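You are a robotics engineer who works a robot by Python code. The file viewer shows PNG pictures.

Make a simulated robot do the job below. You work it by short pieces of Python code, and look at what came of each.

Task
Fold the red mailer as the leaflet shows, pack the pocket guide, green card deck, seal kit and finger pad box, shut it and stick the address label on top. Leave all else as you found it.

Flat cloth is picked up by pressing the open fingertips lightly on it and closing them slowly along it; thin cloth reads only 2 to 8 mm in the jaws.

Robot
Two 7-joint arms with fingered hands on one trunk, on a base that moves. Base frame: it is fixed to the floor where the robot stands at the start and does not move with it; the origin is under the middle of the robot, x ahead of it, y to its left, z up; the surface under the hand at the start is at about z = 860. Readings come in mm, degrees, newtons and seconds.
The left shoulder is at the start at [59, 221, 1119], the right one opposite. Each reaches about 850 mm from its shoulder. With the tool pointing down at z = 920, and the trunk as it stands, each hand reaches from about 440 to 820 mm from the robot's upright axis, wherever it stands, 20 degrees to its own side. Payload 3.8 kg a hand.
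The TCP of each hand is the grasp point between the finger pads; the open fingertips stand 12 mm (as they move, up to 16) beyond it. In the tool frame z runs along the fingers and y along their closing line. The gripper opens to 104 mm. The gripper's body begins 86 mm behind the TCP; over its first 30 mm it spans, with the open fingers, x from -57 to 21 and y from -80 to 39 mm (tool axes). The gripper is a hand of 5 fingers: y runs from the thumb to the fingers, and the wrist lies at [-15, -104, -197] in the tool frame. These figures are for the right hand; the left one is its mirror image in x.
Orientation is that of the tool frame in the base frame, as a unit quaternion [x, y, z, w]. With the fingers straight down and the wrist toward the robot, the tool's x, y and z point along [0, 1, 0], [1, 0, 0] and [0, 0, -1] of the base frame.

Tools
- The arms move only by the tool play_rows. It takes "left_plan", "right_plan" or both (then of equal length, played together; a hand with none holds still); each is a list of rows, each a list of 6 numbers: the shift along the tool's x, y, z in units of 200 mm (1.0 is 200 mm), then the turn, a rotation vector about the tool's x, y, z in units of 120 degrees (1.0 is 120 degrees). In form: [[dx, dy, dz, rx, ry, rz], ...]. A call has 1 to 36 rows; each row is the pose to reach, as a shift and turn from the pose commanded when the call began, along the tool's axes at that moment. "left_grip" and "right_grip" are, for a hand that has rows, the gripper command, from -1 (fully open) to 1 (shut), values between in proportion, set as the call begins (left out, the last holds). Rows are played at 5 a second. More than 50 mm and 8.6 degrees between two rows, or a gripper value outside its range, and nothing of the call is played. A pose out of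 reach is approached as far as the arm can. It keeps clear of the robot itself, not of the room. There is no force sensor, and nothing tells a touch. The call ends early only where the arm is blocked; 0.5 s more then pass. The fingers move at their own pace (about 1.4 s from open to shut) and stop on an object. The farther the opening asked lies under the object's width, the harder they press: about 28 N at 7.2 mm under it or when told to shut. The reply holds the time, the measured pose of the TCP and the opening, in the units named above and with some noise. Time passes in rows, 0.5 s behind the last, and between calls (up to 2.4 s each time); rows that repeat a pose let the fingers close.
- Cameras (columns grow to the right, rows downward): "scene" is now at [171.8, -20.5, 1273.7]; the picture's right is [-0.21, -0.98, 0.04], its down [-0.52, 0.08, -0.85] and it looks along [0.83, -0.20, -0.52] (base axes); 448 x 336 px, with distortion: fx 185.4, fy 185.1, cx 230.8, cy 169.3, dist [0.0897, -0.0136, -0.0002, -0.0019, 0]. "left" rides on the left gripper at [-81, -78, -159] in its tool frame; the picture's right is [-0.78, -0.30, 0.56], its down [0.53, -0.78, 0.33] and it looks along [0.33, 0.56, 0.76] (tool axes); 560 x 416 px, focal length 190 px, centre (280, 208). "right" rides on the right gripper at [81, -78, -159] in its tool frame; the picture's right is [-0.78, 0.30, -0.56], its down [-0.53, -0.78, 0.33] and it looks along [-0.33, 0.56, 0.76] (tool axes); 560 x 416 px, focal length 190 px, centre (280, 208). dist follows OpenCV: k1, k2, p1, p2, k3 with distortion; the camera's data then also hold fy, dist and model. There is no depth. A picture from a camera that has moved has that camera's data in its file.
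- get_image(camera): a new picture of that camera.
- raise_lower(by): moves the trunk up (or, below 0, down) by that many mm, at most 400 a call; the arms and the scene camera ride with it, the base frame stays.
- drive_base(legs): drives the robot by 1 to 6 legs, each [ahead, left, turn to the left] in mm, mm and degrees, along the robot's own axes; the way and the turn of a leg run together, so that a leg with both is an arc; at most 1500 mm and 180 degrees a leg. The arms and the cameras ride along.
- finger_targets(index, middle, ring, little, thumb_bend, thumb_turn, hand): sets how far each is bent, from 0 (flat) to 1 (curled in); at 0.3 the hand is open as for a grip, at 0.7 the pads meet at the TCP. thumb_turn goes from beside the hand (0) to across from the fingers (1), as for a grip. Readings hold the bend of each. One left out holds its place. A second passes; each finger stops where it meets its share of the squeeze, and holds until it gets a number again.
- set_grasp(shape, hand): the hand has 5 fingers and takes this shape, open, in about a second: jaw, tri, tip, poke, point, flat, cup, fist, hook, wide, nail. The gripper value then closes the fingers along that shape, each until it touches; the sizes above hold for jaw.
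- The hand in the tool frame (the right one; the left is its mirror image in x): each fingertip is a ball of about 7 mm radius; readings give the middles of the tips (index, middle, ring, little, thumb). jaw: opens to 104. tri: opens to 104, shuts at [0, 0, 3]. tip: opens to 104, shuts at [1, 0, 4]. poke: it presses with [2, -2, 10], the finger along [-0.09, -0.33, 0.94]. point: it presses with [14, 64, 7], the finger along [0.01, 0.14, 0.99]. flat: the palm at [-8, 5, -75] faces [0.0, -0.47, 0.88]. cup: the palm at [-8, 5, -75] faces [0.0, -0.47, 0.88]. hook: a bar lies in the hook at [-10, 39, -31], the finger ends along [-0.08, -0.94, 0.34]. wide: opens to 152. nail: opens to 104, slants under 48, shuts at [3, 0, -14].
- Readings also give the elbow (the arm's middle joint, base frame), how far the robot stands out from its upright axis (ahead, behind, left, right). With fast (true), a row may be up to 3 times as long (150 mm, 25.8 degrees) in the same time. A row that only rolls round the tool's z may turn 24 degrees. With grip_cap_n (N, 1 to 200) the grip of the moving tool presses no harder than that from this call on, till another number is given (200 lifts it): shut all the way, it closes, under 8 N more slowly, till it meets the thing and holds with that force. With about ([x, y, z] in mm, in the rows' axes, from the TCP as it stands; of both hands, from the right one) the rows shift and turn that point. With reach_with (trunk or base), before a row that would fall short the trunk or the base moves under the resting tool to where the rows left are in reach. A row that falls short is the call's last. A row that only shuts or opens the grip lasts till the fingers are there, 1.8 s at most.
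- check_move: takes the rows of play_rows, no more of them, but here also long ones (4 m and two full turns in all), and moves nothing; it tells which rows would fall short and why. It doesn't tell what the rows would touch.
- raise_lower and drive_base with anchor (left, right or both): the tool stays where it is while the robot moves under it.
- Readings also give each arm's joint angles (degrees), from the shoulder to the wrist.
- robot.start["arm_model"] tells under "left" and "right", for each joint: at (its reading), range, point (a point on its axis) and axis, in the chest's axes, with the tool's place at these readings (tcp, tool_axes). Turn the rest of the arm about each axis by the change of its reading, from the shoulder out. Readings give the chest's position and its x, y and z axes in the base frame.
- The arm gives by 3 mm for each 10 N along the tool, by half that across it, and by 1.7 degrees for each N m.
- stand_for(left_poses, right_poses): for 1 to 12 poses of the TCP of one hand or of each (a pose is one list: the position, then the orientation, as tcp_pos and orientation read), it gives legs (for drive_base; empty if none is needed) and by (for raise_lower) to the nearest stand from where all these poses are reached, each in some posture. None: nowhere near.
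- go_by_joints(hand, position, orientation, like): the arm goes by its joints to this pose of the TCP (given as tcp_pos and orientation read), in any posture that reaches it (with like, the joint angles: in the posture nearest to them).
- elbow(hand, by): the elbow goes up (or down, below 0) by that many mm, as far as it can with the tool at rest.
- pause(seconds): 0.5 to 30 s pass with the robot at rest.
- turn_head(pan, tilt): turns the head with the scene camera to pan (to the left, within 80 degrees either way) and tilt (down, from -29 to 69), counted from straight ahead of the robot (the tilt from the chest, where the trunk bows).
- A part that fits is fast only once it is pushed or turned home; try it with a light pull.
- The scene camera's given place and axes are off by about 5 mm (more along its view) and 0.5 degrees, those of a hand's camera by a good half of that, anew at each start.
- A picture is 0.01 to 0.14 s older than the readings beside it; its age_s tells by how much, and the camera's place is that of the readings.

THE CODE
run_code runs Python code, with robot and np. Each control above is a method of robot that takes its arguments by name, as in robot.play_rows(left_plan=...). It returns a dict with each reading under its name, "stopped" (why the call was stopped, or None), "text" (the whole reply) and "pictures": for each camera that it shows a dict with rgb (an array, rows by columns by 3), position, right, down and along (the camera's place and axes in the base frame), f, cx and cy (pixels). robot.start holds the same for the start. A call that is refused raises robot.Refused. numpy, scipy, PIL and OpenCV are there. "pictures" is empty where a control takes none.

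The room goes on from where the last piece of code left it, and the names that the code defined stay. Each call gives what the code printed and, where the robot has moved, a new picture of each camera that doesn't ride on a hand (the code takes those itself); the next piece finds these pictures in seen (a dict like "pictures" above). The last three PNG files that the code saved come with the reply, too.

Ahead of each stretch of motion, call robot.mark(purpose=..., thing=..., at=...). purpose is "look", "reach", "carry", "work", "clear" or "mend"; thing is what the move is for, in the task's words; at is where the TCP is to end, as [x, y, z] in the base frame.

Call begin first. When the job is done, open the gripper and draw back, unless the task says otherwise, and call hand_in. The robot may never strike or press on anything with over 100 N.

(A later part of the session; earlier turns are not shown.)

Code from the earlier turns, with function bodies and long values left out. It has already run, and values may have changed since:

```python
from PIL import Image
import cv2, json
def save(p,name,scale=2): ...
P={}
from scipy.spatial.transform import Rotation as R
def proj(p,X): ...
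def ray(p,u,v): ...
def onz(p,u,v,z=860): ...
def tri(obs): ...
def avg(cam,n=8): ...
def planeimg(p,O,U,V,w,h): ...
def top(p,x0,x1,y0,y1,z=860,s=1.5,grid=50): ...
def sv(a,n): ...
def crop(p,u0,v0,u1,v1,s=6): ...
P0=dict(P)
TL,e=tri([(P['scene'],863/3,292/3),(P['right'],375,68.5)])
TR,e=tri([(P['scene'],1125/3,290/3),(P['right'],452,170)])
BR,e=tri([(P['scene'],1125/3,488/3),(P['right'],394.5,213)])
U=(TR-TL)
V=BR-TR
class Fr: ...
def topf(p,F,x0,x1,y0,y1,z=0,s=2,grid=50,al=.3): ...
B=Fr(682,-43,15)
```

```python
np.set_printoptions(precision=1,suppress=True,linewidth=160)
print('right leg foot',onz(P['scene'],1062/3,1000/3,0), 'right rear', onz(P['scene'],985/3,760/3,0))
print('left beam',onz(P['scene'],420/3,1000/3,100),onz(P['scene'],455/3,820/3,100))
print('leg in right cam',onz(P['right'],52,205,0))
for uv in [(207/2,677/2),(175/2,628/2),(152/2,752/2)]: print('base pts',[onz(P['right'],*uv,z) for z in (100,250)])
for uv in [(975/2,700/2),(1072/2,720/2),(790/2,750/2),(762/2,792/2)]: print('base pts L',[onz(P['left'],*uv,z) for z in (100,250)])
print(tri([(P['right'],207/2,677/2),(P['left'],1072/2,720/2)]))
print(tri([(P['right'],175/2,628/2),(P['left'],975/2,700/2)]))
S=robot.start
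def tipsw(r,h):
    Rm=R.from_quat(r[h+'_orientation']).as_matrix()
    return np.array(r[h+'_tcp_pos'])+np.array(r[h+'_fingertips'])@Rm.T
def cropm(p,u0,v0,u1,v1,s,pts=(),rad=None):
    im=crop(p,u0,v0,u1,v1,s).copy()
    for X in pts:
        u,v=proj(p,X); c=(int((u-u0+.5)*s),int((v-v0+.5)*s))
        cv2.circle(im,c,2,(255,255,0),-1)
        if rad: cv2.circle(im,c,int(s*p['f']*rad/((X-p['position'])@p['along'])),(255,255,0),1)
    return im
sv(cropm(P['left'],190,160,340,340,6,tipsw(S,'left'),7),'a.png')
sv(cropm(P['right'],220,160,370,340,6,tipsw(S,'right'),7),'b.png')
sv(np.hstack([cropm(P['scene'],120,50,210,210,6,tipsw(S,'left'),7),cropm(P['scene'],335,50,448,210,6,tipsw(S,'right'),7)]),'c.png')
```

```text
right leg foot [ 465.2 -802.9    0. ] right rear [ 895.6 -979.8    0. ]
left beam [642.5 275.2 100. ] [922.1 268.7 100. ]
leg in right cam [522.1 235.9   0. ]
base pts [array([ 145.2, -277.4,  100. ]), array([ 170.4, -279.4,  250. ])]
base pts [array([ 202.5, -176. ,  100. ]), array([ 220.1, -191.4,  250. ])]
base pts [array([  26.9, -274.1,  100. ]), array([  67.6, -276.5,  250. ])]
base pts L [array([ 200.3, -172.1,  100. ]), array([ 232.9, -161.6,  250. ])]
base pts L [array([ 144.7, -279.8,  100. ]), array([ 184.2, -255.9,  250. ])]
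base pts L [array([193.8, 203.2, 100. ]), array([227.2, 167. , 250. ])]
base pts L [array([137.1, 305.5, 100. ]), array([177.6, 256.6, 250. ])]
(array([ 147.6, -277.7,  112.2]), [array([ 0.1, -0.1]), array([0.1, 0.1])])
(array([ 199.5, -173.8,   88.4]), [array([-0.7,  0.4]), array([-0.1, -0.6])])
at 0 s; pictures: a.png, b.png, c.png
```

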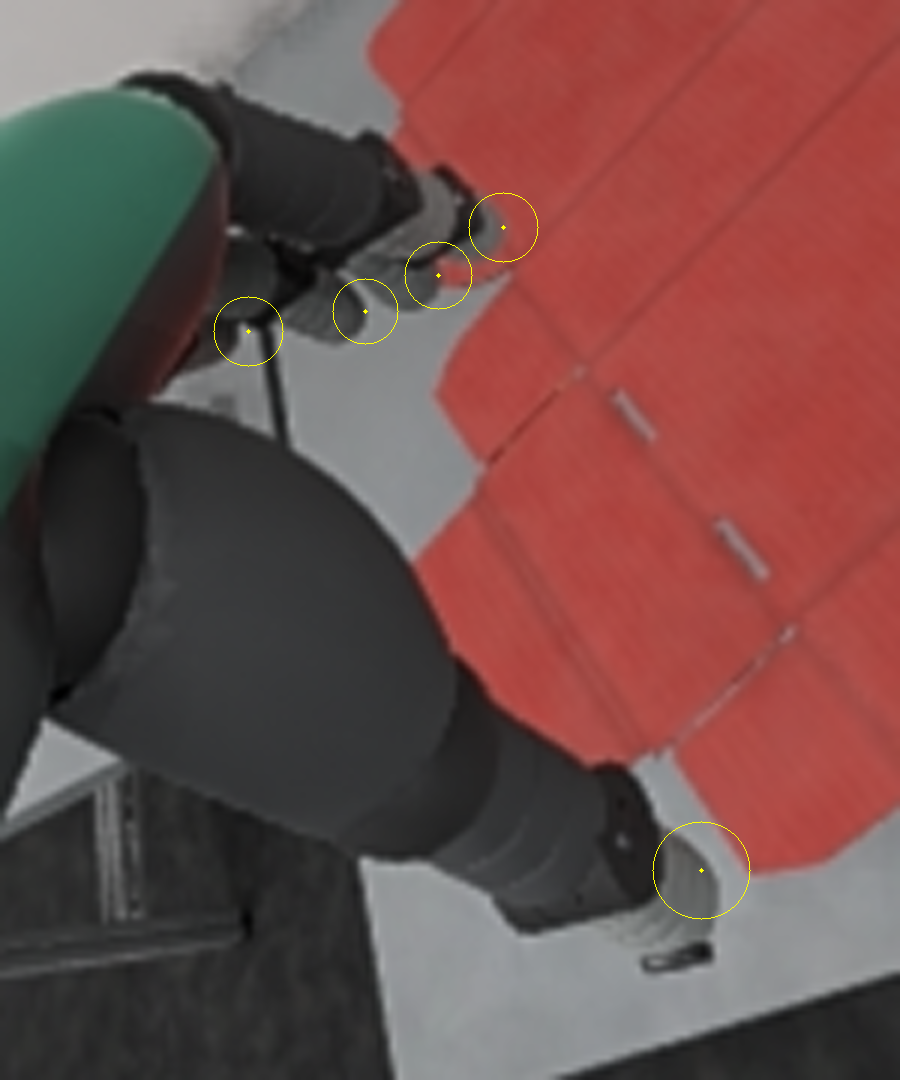

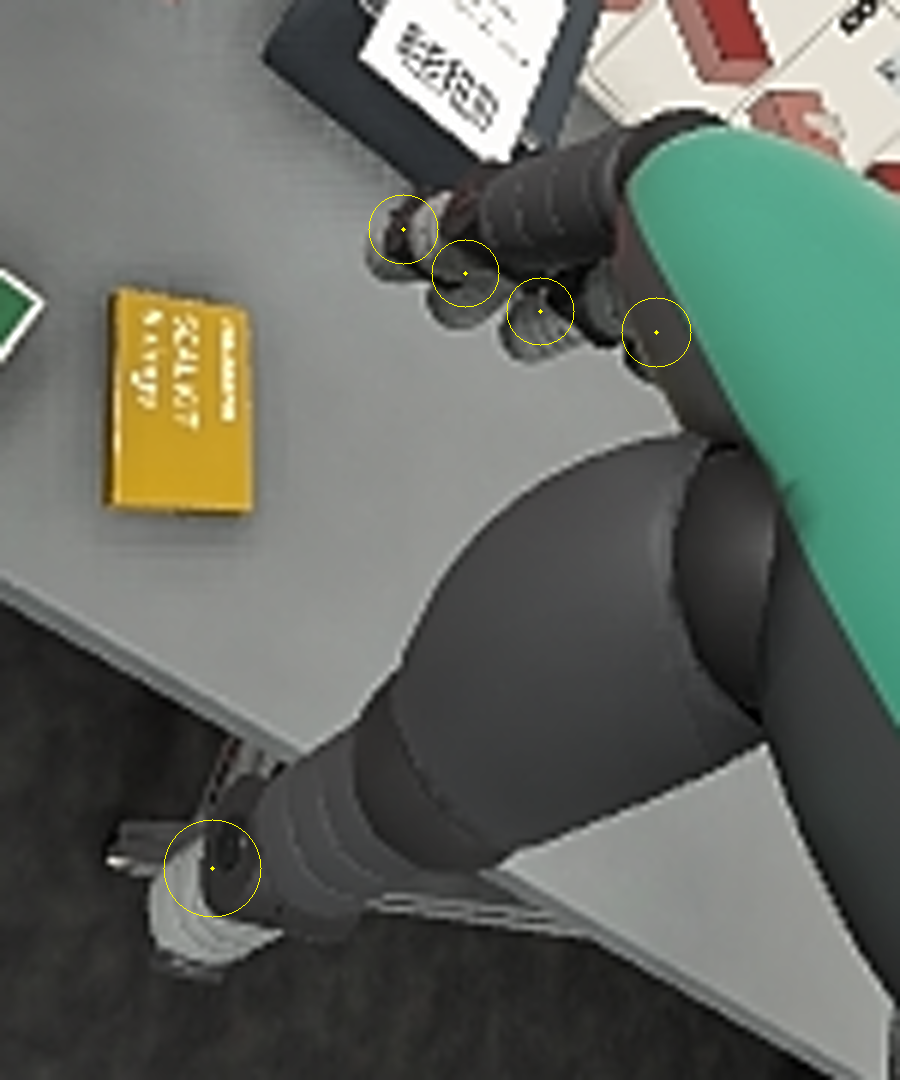

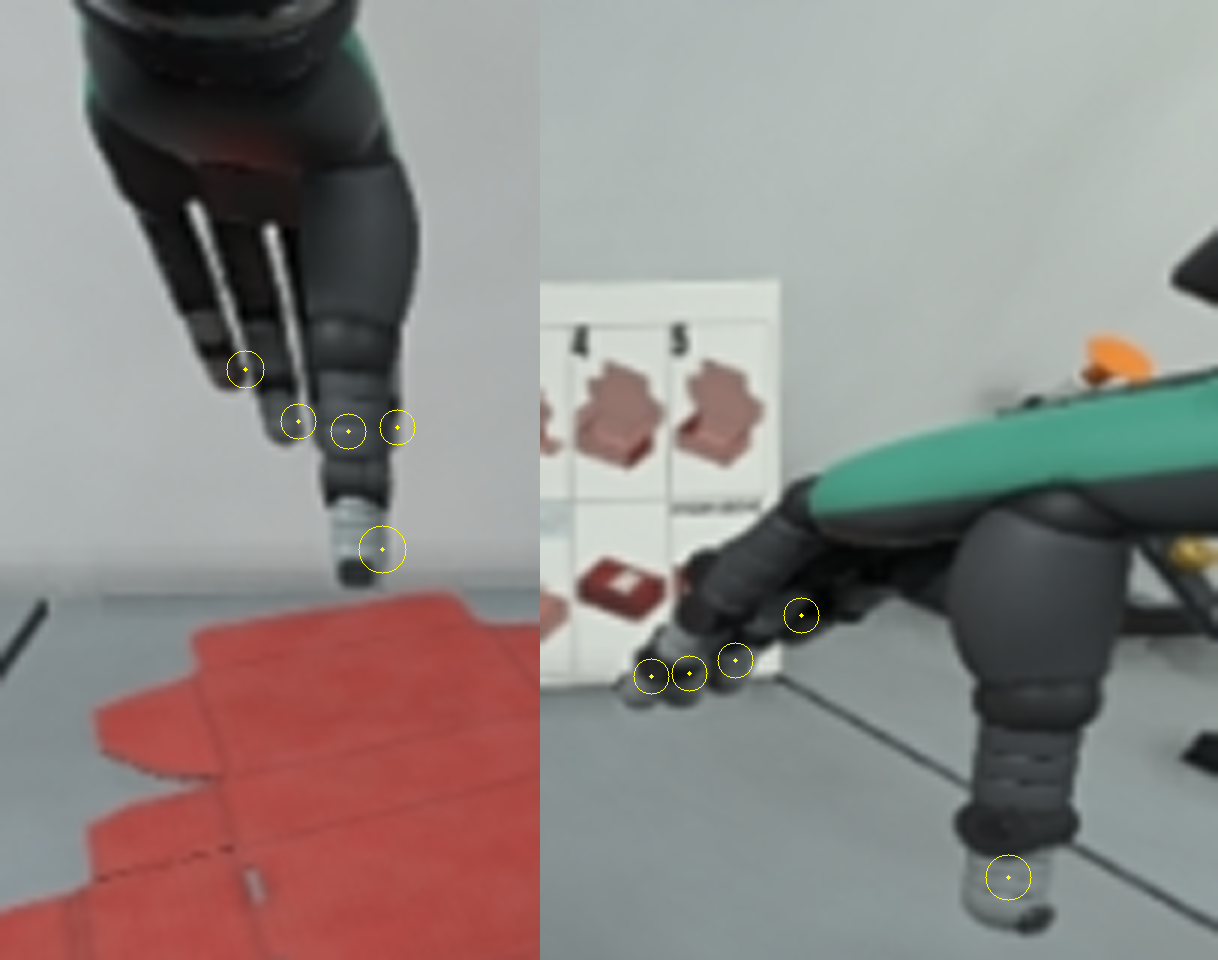

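```python
from scipy.optimize import least_squares
AM=robot.start['arm_model']
def rodr(a,t):
    K=np.array([[0,-a[2],a[1]],[a[2],0,-a[0]],[-a[1],a[0],0]]); return np.eye(3)+np.sin(t)*K+(1-np.cos(t))*K@K
for h in AM:
    m=AM[h]; m['A']=[np.array(a)/np.linalg.norm(a) for a in m['axis']]; m['Pn']=[np.array(a,float) for a in m['point']]; m['rg']=np.array(m['range'])
def fk(h,q,full=False):
    m=AM[h]; Rm=np.eye(3); t=np.zeros(3); pts=[];ax=[]
    for i in range(7):
        pts.append(Rm@m['Pn'][i]+t); ax.append(Rm@m['A'][i])
        Ri=rodr(m['A'][i],np.radians(q[i]-m['at'][i])); ti=m['Pn'][i]-Ri@m['Pn'][i]
        t=Rm@ti+t; Rm=Rm@Ri
    p=Rm@np.array(m['tcp'])+t; Rt=Rm@np.array(m['tool_axes']).T
    return (p,Rt,np.array(pts),np.array(ax)) if full else (p,Rt)
def ik(h,p,Rt,q0,chest,it=60,w0=0.02):
    cp,cR=chest; p=cR.T@(p-cp); Rt=cR.T@Rt; q=np.array(q0,float); rg=AM[h]['rg']
    for k in range(it):
        pp,RR,pts,ax=fk(h,q,True)
        e=np.r_[p-pp,200*R.from_matrix(Rt@RR.T).as_rotvec()]
        J=np.vstack([np.cross(ax,pp-pts).T,200*ax.T])
        if np.linalg.norm(e)<.3 and k>15: break
        # keep off limits in the null space
        x=(q-rg.mean(1))/(rg[:,1]-rg[:,0])*2
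        g=-x**5*0.15
        Ji=J.T@np.linalg.inv(J@J.T+100*np.eye(6))
        dq=Ji@e+(np.eye(7)-np.linalg.pinv(J)@J)@g
        n=np.abs(dq).max()
        if n>.3: dq*=.3/n
        q=np.clip(q+np.degrees(dq),rg[:,0]+2,rg[:,1]-2)
    pp,RR,pts,ax=fk(h,q,True)
    return q,np.linalg.norm(np.r_[p-pp,200*R.from_matrix(Rt@RR.T).as_rotvec()]),cp+cR@pts[3]
def chest_of(r): return np.array(r['chest position'],float),np.array(r['chest axes'],float).T
R0=np.array([[0,1,0],[1,0,0],[0,0,-1.]]).T
def ori(yaw=0,pitch=0,roll=0,F=None):
    # yaw: heading of tool y; pitch>0: fingers swing forward (tool z leans to +y heading); roll>0: tool z leans to the heading's left
    M=R.from_euler('z',yaw+(F.deg if F else 0),degrees=True).as_matrix()@R.from_euler('y',-pitch,degrees=True).as_matrix()@R.from_euler('x',roll,degrees=True).as_matrix()@R0
    return M
print(ori(0,30,0)[:,2].round(2),ori(0,0,30)[:,2].round(2))
ch=chest_of(S)
for D,dz in ((600,0),(560,0),(560,80)):
  c=(ch[0]+[0,0,dz],ch[1])
  print('D',D,dz)
  for nm,pos in (('front',(-160,-40,5)),('mid',(0,-40,5)),('side',(0,-280,5)),('dust',(220,-170,5)),('midhi',(0,-100,130))):
    out=[]
    for yaw in (-45,0,45,90,135,180):
        best=None
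        for q0 in ([30,40,0,90,0,-30,0],[30,60,-30,100,90,-60,20],[30,60,-30,100,-60,60,20]):
            q,e,el=ik('right',np.array(pos)+[D,0,860.],ori(yaw),q0,c)
            if best is None or e<best[1]-1: best=(q,e,el)
        out.append(f"{yaw}:{best[1]:.0f}")
        if yaw in(0,90) and D==600: out.append(str(best[0].round()))
    print(nm,' '.join(out))
```

```text
[ 0.5  0.  -0.9] [ 0.   0.5 -0.9]
D 600 0
front -45:0 0:0 [  24.    3.  -34.  128.  -11. -107.   29.] 45:0 90:0 [ 56.  38. -48. 110.  82. -79. -34.] 135:0 180:0
mid -45:0 0:0 [ 47.   1. -29.  93.   1. -92.  29.] 45:0 90:0 [ 75.  19. -52.  62.  86. -82. -58.] 135:13 180:39
side -45:0 0:0 [ 40.  31. -12. 100.  29. -85.  15.] 45:0 90:0 [ 75.  39. -48.  53.  96. -93. -82.] 135:14 180:34
dust -45:56 0:33 [ 92.   1. -66.   9.  59. -47.  10.] 45:77 90:135 [ 88.  12. -51.  21.  83. -82. -88.] 135:169 180:181
midhi -45:0 0:0 [  61.   10.  -25.   98.   15. -107.   27.] 45:0 90:0 [ 86.  25. -50.  63.  94. -93. -55.] 135:17 180:54
D 560 0
front -45:0 0:0 45:0 90:0 135:0 180:0
mid -45:0 0:0 45:0 90:0 135:0 180:14
side -45:0 0:0 45:0 90:0 135:0 180:10
dust -45:24 0:0 45:38 90:98 135:125 180:159
midhi -45:0 0:0 45:0 90:0 135:0 180:87
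D 560 80
front -45:0 0:0 45:0 90:0 135:0 180:0
mid -45:0 0:0 45:0 90:0 135:0 180:23
side -45:0 0:0 45:0 90:0 135:0 180:0
dust -45:32 0:10 45:53 90:109 135:132 180:171
midhi -45:0 0:0 45:0 90:0 135:0 180:34
at 0 s; pictures: none, as the robot has not moved
```

```python
def rot_from(tz,ty):
    tz=np.array(tz,float);tz/=np.linalg.norm(tz);ty=np.array(ty,float);ty-=tz*(ty@tz);ty/=np.linalg.norm(ty)
    return np.stack([np.cross(ty,tz),ty,tz],1)
Q0S={'right':([30,40,0,90,0,-30,0],[30,60,-30,100,90,-60,20],[30,60,-30,100,-60,60,20],[60,40,-30,60,60,-60,120])}
Q0S['left']=tuple([q[0],q[1],q[2],q[3],q[4],q[5],q[6]] for q in Q0S['right'])
def bestik(h,p,Rt,c,q0s=None):
    best=None
    for q0 in (q0s or Q0S[h]):
        q,e,el=ik(h,p,Rt,q0,c)
        if best is None or e<best[1]-1: best=(q,e,el)
    return best
tests=[('front',(-160,-35,7),(0,-25,0),ori(0)),('front20',(-160,-35,7),(0,-25,0),ori(20)),
('scoop55',(190,-160,8),(6,59,3),ori(55-180,-55)),('scoop70',(205,-170,8),(6,59,3),ori(70-180,-55)),('scoop90',(225,-178,8),(6,59,3),ori(-90,-55)),
('backfin',(45,-130,110),(6,59,3),ori(0,0,60)),('side',(0,-285,7),(0,-25,0),ori(90)),('sidetop',(0,-120,150),(0,-25,0),ori(90)),('pinch',(0,-116,30),(0,0,0),ori(90)),('hold',(0,-110,10),(0,0,0),ori(90))]
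for D in (500,530,560):
    print('D',D)
    for nm,pos,tp,Rt in tests:
        q,e,el=bestik('right',np.array(pos)+[D,0,860.]-Rt@np.array(tp),Rt,ch)
        print('  ',nm,round(e),q.round(),el.round())
q,e,el=bestik('left',np.array([530,110,870.]),ori(-90),ch);print(q,e,el)
```

```text
D 500
   front 0 [  12.    1.  -41.  140.  -23. -110.   27.] [  92. -206.  828.]
   front20 0 [  23.   18.  -41.  142.    7. -105.   30.] [ 147. -292.  848.]
   scoop55 0 [  75.  -20.   35.   57.  -26. -103.  113.] [ 324. -135. 1025.]
   scoop70 0 [  82.  -13.   37.   41.  -22. -102.  101.] [ 342. -174. 1055.]
   scoop90 19 [ 98.   1.  29.   4. -10. -91.  87.] [ 352. -242. 1134.]
   backfin 0 [ 15.  27.   7. 125.  69. -72.  41.] [ 114. -354.  864.]
   side 0 [ 55.  56. -38.  90. 101. -87. -67.] [ 202. -453. 1010.]
   sidetop 0 [ 78.  38. -46.  95.  98. -92. -37.] [ 293. -384. 1048.]
   pinch 0 [ 62.  42. -46.  97.  92. -84. -47.] [ 255. -401.  996.]
   hold 0 [ 61.  41. -46.  96.  90. -82. -48.] [ 253. -398.  987.]
D 530
   front 0 [  17.    1.  -38.  135.  -18. -109.   28.] [ 120. -210.  832.]
   front20 0 [  27.   18.  -39.  137.   11. -103.   30.] [ 166. -292.  855.]
   scoop55 0 [ 84. -16.  40.  40. -28. -96. 116.] [ 341. -161. 1061.]
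   scoop70 8 [ 98.  -0.  37.   4. -19. -85. 108.] [ 353. -237. 1134.]
   scoop90 40 [ 98.   6. -68.   8. -95.  87. -88.] [ 353. -225. 1120.]
   backfin 0 [ 21.  26.   4. 118.  68. -71.  40.] [ 140. -350.  869.]
   side 0 [ 61.  51. -42.  81.  99. -89. -69.] [ 228. -436. 1013.]
   sidetop 0 [ 81.  34. -47.  86.  97. -93. -42.] [ 306. -368. 1056.]
   pinch 0 [ 66.  38. -47.  88.  92. -84. -51.] [ 273. -385. 1002.]
   hold 0 [ 64.  38. -48.  88.  90. -83. -52.] [ 271. -381.  994.]
D 560
   front 0 [  22.    2.  -36.  130.  -13. -108.   29.] [ 144. -213.  838.]
   front20 0 [  31.   17.  -38.  131.   13. -101.   28.] [ 182. -290.  862.]
   scoop55 10 [ 98.  -3.  41.   4. -26. -80. 124.] [ 353. -226. 1132.]
   scoop70 31 [ 98.   5. -69.   8. -94.  81. -67.] [ 353. -216. 1119.]
   scoop90 68 [ 98.   1.  28.   4.  -7. -88.  88.] [ 352. -241. 1134.]
   backfin 0 [ 27.  25.   2. 112.  68. -71.  38.] [ 165. -345.  875.]
   side 0 [ 67.  46. -45.  72.  98. -90. -73.] [ 253. -417. 1018.]
   sidetop 0 [ 84.  30. -49.  77.  96. -93. -46.] [ 318. -349. 1066.]
   pinch 0 [ 70.  34. -49.  79.  92. -85. -55.] [ 290. -366. 1010.]
   hold 0 [ 68.  33. -49.  79.  90. -84. -56.] [ 288. -363. 1002.]
[ 64.5  37.4 -48.   87.9  90.2 -82.7 -51.8] 0.005046592037300914 [271.3 381.9 993.5]
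at 0 s; pictures: none, as the robot has not moved
```

```python
ST={'r':robot.start}
LOG=[]   # stored pictures with readings
def snap(tag,cams=('scene','left','right'),n=6):
    out={}
    for c in cams:
        p=avg(c,n); p['cam']=c; p['tag']=tag; p['rd']={k:v for k,v in ST['r'].items() if k not in('pictures','text','arm_model')}
        out[c]=p; LOG.append(p)
    return out
for c in P0:
    P0[c]['cam']=c;P0[c]['tag']='start';P0[c]['rd']={k:v for k,v in robot.start.items() if k not in('pictures','text','arm_model')};LOG.append(P0[c])
robot.mark(purpose='reach',thing='red mailer',at=[700,-45,1146])
r=robot.drive_base(legs=[[155.6,-200.5,15.2]]); ST['r']=r
print(r['text'])
P=snap('stand');P1=P
for c,n in (('scene','a.png'),('right','b.png'),('left','c.png')):
    sv(topf(P[c],B,-200,400,-320,320,z=2,s=2),n)
```

```text
t: 2.5
left_tcp_pos: [702.9, -43.1, 1145.3]
left_orientation: [0.609, 0.793, -0.001, 0.0]
left_grip_width: 103.8
left_shape: jaw
left_bend: [0.3, 0.3, 0.3, 0.3, 0.3, 0.97]
left_fingertips: [[-6.4, 58.2, 2.1], [11.5, 59.0, 3.3], [28.4, 59.9, -0.1], [42.9, 56.7, -19.6], [-0.5, -58.9, 1.5]]
left_joint angles: [97.9, 8.5, -48.3, 87.9, 45.2, -115.2, 54.0]
left_elbow: [455.3, 151.0, 1128.8]
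right_tcp_pos: [674.4, -429.1, 1081.1]
right_orientation: [0.609, 0.793, 0.0, 0.001]
right_grip_width: 103.7
right_shape: jaw
right_bend: [0.3, 0.3, 0.3, 0.3, 0.3, 0.97]
right_fingertips: [[6.2, 58.2, 3.1], [-10.6, 59.2, 4.0], [-27.7, 59.2, 0.0], [-42.4, 56.2, -18.8], [0.2, -58.7, 2.4]]
right_joint angles: [52.9, 115.0, -22.4, 125.0, 103.1, -63.8, 25.7]
right_elbow: [306.9, -648.0, 1221.1]
trunk travel left (down, up): [-200.0, 256.0]
robot x, y, heading: [179.5, -171.4, 15.1]
stands out: [617.0, 357.0, 325.0, 565.0]
chest position: [197.6, -169.7, 1126.3]
chest axes: [[0.952, 0.2534, -0.1718], [-0.2572, 0.9663, -0.0004], [0.1659, 0.0445, 0.9851]]
head pan, tilt: [-12.3, 21.7]
at 3 s; pictures: scene, a.png, b.png, c.png
```

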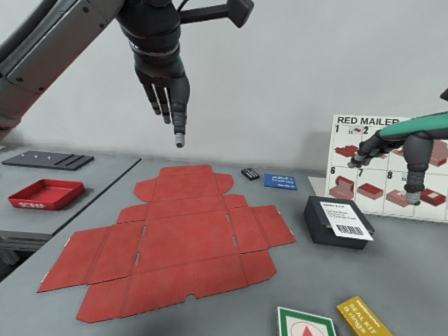

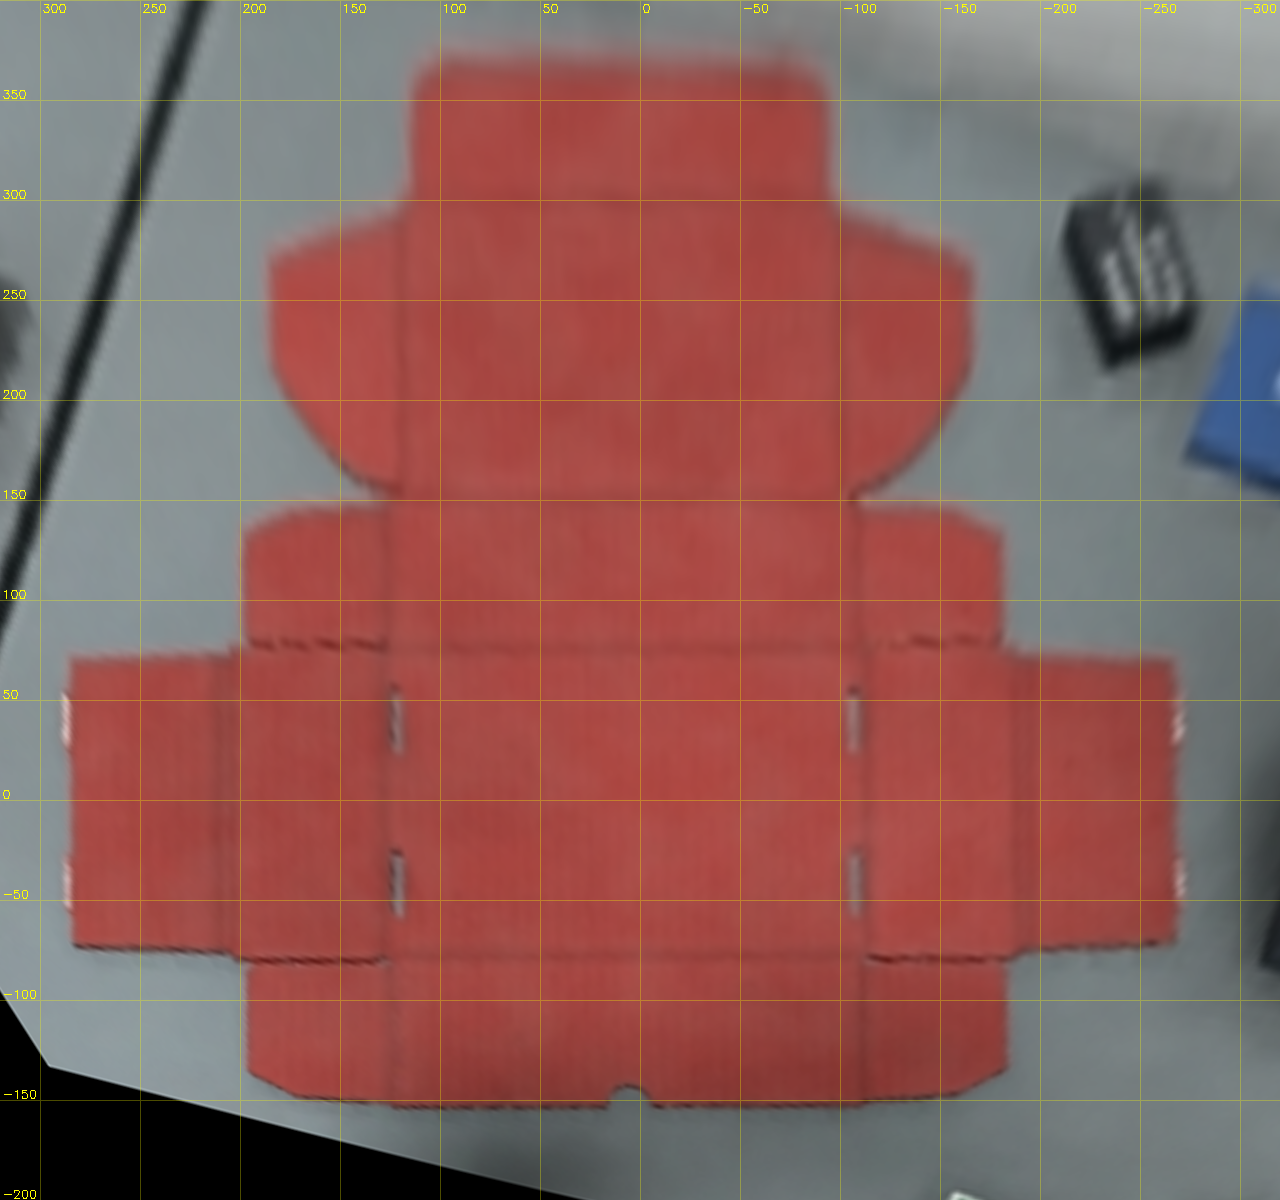

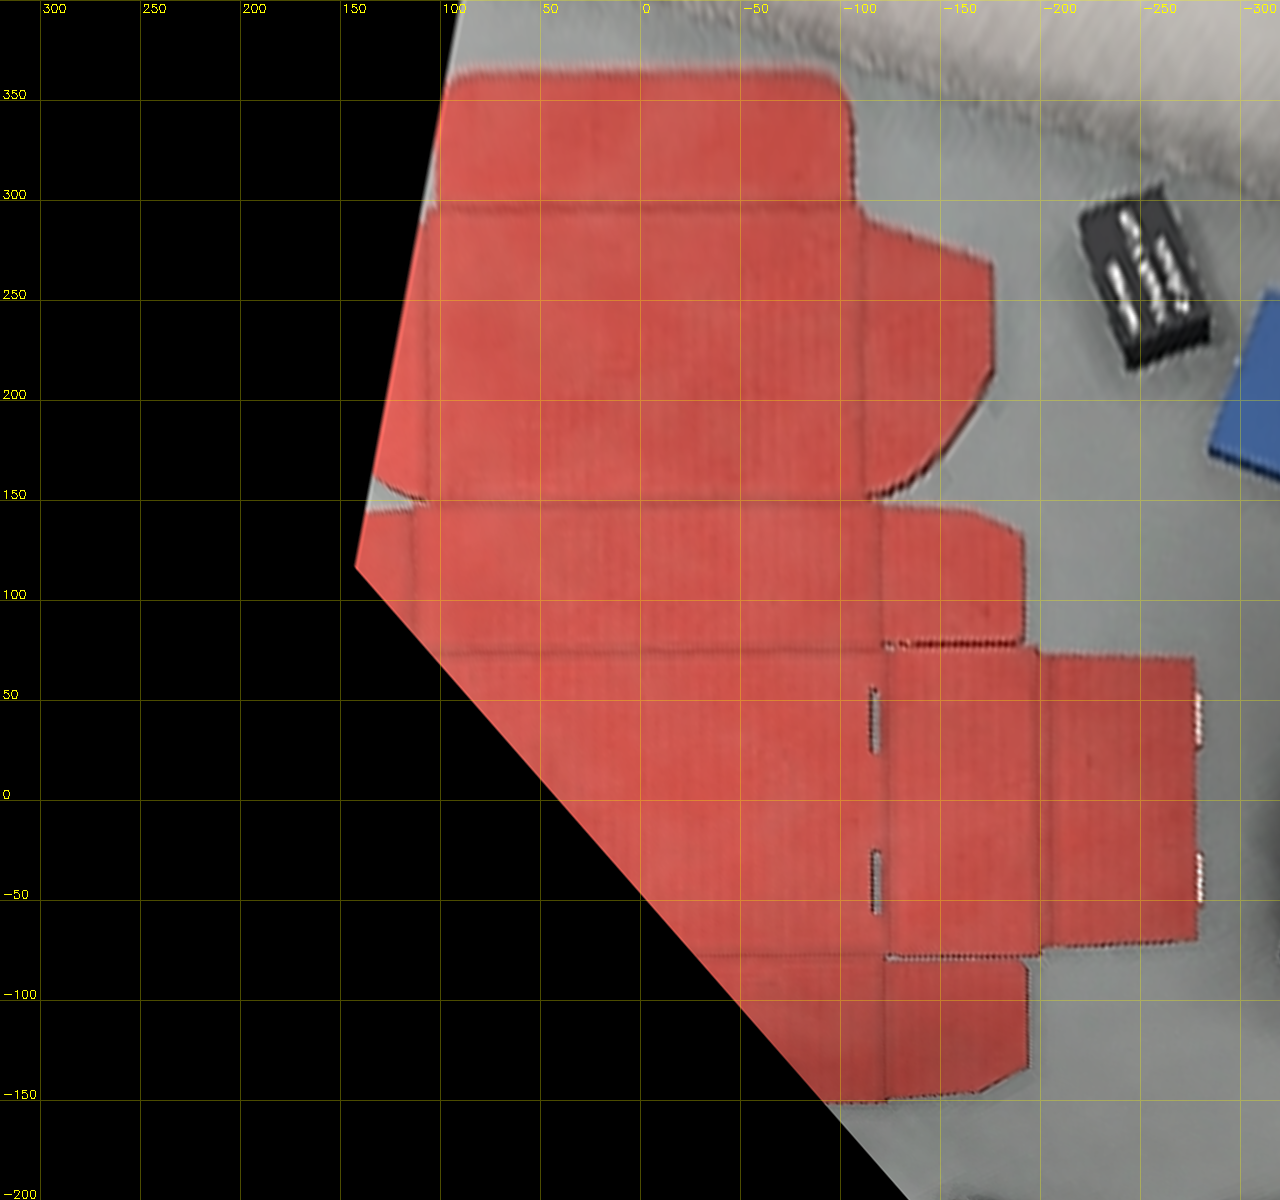

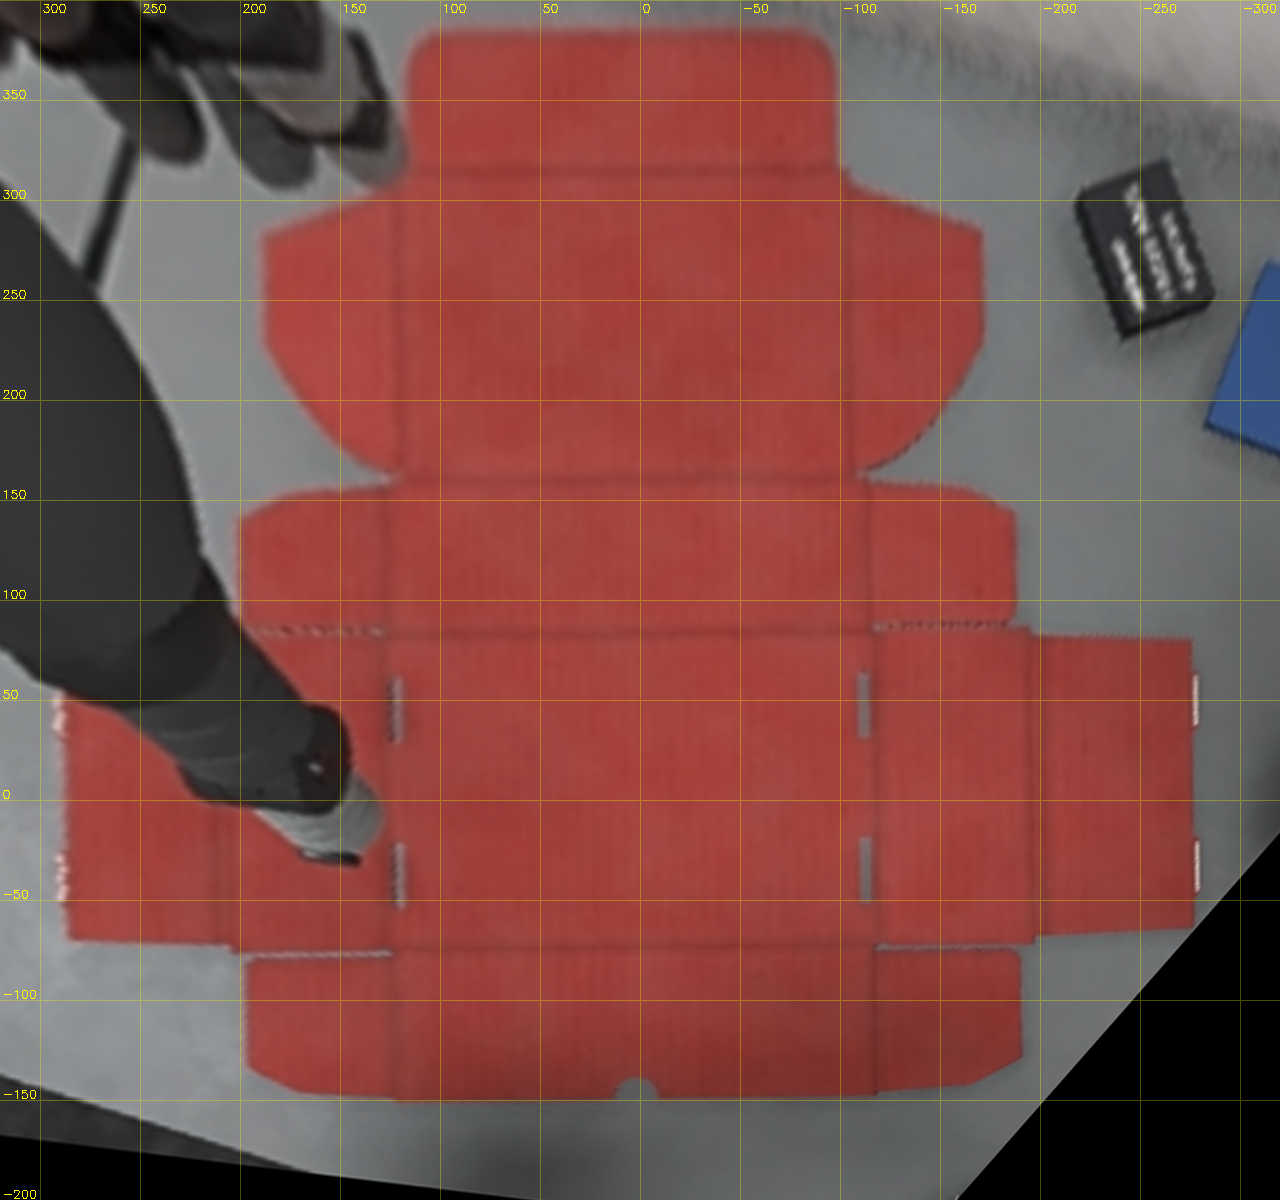

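```python
from scipy.spatial.transform import Slerp
def meas(h,r=None):
    r=r or ST['r']; return np.array(r[h+'_tcp_pos'],float),R.from_quat(r[h+'_orientation']).as_matrix()
CMD={h:meas(h) for h in('left','right')}
def sync(*hs):
    for h in (hs or ('left','right')): CMD[h]=meas(h)
def ang(A,Bm): return np.degrees(R.from_matrix(A.T@Bm).magnitude())
def slerp(A,Bm,t): return A@R.from_rotvec(t*R.from_matrix(A.T@Bm).as_rotvec()).as_matrix()
def lin(a,b,step=30,dstep=7,tp=(0,0,0),n=None):
    tp=np.array(tp,float)
    n=n or max(1,int(np.ceil(max(np.linalg.norm(b[0]-a[0])/step,ang(a[1],b[1])/dstep))))
    pa=a[0]+a[1]@tp;pb=b[0]+b[1]@tp; out=[]
    for i in range(1,n+1):
        Rm=slerp(a[1],b[1],i/n); out.append((pa+(pb-pa)*i/n-Rm@tp,Rm))
    return out
def flow(keys,step=38,dstep=7.5,rad=35,n=None,ease=True):
    # smooth path through poses, corners rounded by up to rad mm, eased at both ends
    dense=[keys[0]]
    for a,b in zip(keys[:-1],keys[1:]): dense+=lin(a,b,step/12,dstep/12)
    Pp=np.array([d[0] for d in dense]); Q=R.from_matrix(np.array([d[1] for d in dense])).as_quat()
    for i in range(1,len(Q)):
        if Q[i]@Q[i-1]<0: Q[i]*=-1
    k=int(rad/(step/12)); N=len(Pp)
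    if len(keys)>2 and k>0:
        P2=Pp.copy();Q2=Q.copy()
        for i in range(N):
            kk=min(k,i,N-1-i); P2[i]=Pp[i-kk:i+kk+1].mean(0); Q2[i]=Q[i-kk:i+kk+1].mean(0)
        Pp,Q=P2,Q2
    Rs=R.from_quat(Q)
    ds=np.maximum(np.linalg.norm(np.diff(Pp,axis=0),axis=1)/step,np.degrees((Rs[:-1].inv()*Rs[1:]).magnitude())/dstep)+1e-9
    s=np.r_[0,np.cumsum(ds)]
    nn=n or int(np.ceil(s[-1]+(1.5 if ease else 0)))
    v=np.ones(nn)
    if ease and nn>=4: v[0]=v[-1]=.45; v[1]=v[-2]=.85
    ss=np.cumsum(v)/v.sum()*s[-1]
    sl=Slerp(s,Rs)
    return [(np.array([np.interp(x,s,Pp[:,j]) for j in range(3)]),sl(min(x,s[-1])).as_matrix()) for x in ss]
def rows(h,poses,base=None):
    p0,Rm0=base or CMD[h]; out=[];prev=np.zeros(3)
    for p,Rm in poses:
        rv=R.from_matrix(Rm0.T@Rm).as_rotvec(); n=np.linalg.norm(rv)
        if n>1e-6:
            alt=rv*(n-2*np.pi)/n
            if np.linalg.norm(alt-prev)<np.linalg.norm(rv-prev): rv=alt
        prev=rv
        out.append([float(x) for x in np.r_[Rm0.T@(p-p0)/200,np.degrees(rv)/120]])
    return out
def chk(L=None,Rr=None):
    kw={}
    n=max(len(L or []),len(Rr or []))
    for h,ps in(('left',L),('right',Rr)):
        if ps:
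            ps=list(ps)+[ps[-1]]*(n-len(ps))
            if n>36: ps=[ps[int(round(i))] for i in np.linspace(0,n-1,36)]
            kw[h+'_plan']=rows(h,ps)
    print('CHECK',robot.check_move(**kw)['text'])
def gv(w,full=104): return float(np.clip(1-2*w/full,-1,1))
def rep(F=None):
    F=F or B; r=ST['r']
    for h in('left','right'):
        p,Rm=meas(h)
        print(h,'tcp',F.l(p),'err',(p-CMD[h][0])@F.R,'ang %.1f'%ang(Rm,CMD[h][1]),'w',r[h+'_grip_width'],'q',np.round(r[h+'_joint angles']).astype(int),'el',F.l(r[h+'_elbow']).round())
        print('    tips',F.l(tipsw(r,h)).round(1).tolist(),'bend',r[h+'_bend'])
    print('t',r['t'],'stopped',r['stopped'],'chest',r['chest position'])
def go(L=None,Rr=None,lg=None,rg=None,quiet=False,**kw):
    n=max(len(L or []),len(Rr or []))
    L=list(L)+[L[-1]]*(n-len(L)) if L else None; Rr=list(Rr)+[Rr[-1]]*(n-len(Rr)) if Rr else None
    for i in range(0,n,36):
        a=dict(kw)
        for h,ps,g in(('left',L,lg),('right',Rr,rg)):
            if ps:
                a[h+'_plan']=rows(h,ps[i:i+36])
                if g is not None and i==0: a[h+'_grip']=g
        r=robot.play_rows(**a); ST['r']=r
        if r['stopped']:
            print('STOPPED',r['text']); 
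            for h,ps in(('left',L),('right',Rr)):
                if ps: CMD[h]=meas(h)
            return r
        for h,ps in(('left',L),('right',Rr)):
            if ps: CMD[h]=ps[i:i+36][-1]
    if not quiet: rep()
    return r
def PB(pos,Rl,tp=(0,0,0),F=None):
    F=F or B; Rm=F.R@Rl; return (F.w(pos)-Rm@np.array(tp,float),Rm)
def mark(purpose,thing,pose): robot.mark(purpose=purpose,thing=thing,at=[float(round(x)) for x in pose[0]])
B=Fr(683,-41,15.2)
Lp=flow([CMD['left'],PB((0,110,90),ori(-90))],n=15)
Rp=flow([CMD['right'],PB((-140,-35,70),ori(0))],n=15)
chk(Lp,Rp)
```

```text
CHECK right hand would fall short: row 8, 9, 10, 11 (row 8: joint 4 at its end (1 is at the shoulder); short by 9.0 mm and 0.0 degrees; another posture of the arm reaches the last pose; with reach_with the robot looks for a place from which the rows are in reach)
left fingertips at the last pose, as now bent (base frame): [[664.0, 8.0, 948.0], [681.0, 12.0, 947.0], [697.0, 15.0, 951.0], [711.0, 22.0, 970.0], [639.0, 123.0, 949.0]]
right fingertips at the last pose, as now bent (base frame): [[612.0, -90.0, 928.0], [617.0, -106.0, 927.0], [622.0, -122.0, 931.0], [624.0, -137.0, 950.0], [500.0, -126.0, 929.0]]
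at 3 s; pictures: scene
```

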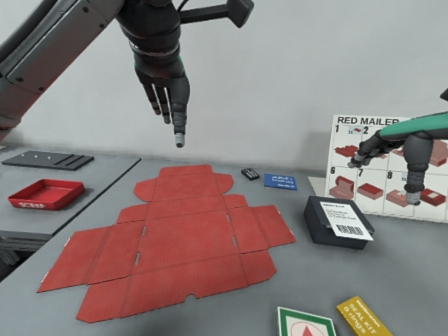

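```python
Rp=flow([CMD['right'],PB((-95,-170,135),ori(0)),PB((-135,-35,60),ori(0))],n=15,rad=80)
Lp=flow([CMD['left'],PB((0,110,60),ori(-90))],n=15)
chk(Lp,Rp)
chk(None,Rp+lin(Rp[-1],PB((-140,-35,0),ori(0)),20))
```

```text
CHECK every row is in reach
left fingertips at the last pose, as now bent (base frame): [[664.0, 8.0, 918.0], [681.0, 12.0, 917.0], [697.0, 15.0, 921.0], [711.0, 22.0, 940.0], [639.0, 123.0, 919.0]]
right fingertips at the last pose, as now bent (base frame): [[617.0, -88.0, 918.0], [622.0, -105.0, 917.0], [627.0, -121.0, 921.0], [629.0, -136.0, 940.0], [505.0, -125.0, 919.0]]
CHECK every row is in reach
right fingertips at the last pose, as now bent (base frame): [[612.0, -90.0, 858.0], [617.0, -106.0, 857.0], [622.0, -122.0, 861.0], [624.0, -137.0, 880.0], [500.0, -126.0, 859.0]]
at 3 s; pictures: scene
```

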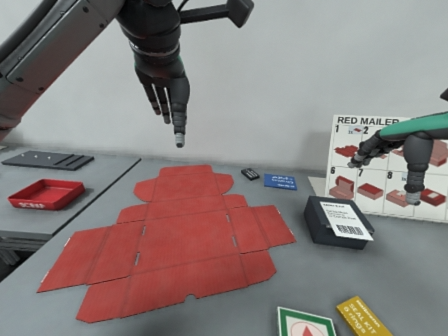

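```python
mark('reach','red mailer',Rp[-1])
ST['r']=robot.turn_head(pan=-4,tilt=32)
ST['r']=robot.set_grasp(shape='nail',hand='right'); print(ST['r']['right_fingertips'],ST['r']['right_bend'],ST['r']['right_grip_width'])
P2=snap('head',('scene','right'))
go(Lp,Rp,rg=gv(44))
print(ST['r']['right_fingertips'])
P=snap('pre');P3=P
for c,n in (('scene','a.png'),('right','b.png'),('left','c.png')): save(P[c],n,3 if c=='scene' else 2)
```

```text
[[0.2, 58.0, 2.2], [-9.2, -2.3, -45.6], [-24.4, -7.0, -51.3], [-36.2, -8.9, -55.7], [0.2, -58.7, 2.4]] [0.31, 0.92, 0.92, 0.92, 0.33, 0.97] 97.8
left tcp [  0.2 111.   61.4] err [0.2 1.  1.4] ang 0.2 w 103.8 q [ 66  37 -43  91  91 -88 -47] el [-244.  383.  144.]
    tips [[-6.2, 52.8, 59.4], [11.7, 52.0, 58.2], [28.6, 51.1, 61.5], [43.1, 54.3, 81.0], [-0.3, 169.9, 59.8]] bend [0.3, 0.3, 0.3, 0.3, 0.3, 0.97]
right tcp [-134.8  -33.5   61.1] err [0.2 1.5 1.1] ang 0.2 w 43.4 q [-51 147  66 138  64 -76 109] el [-232. -358.  378.]
    tips [[-105.7, -32.9, 74.9], [-138.6, -42.9, 108.1], [-141.6, -58.9, 115.0], [-142.7, -69.7, 122.3], [-165.5, -32.6, 75.8]] bend [0.62, 0.93, 0.95, 0.96, 0.4, 1.0]
t 10.1 stopped None chest [198.4, -170.3, 1127.0]
[[0.7, 29.1, -13.8], [-9.2, -3.8, -47.0], [-25.2, -6.7, -54.0], [-36.0, -7.8, -61.3], [0.9, -30.7, -14.7]]
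at 10 s; pictures: scene, a.png, b.png, c.png
```

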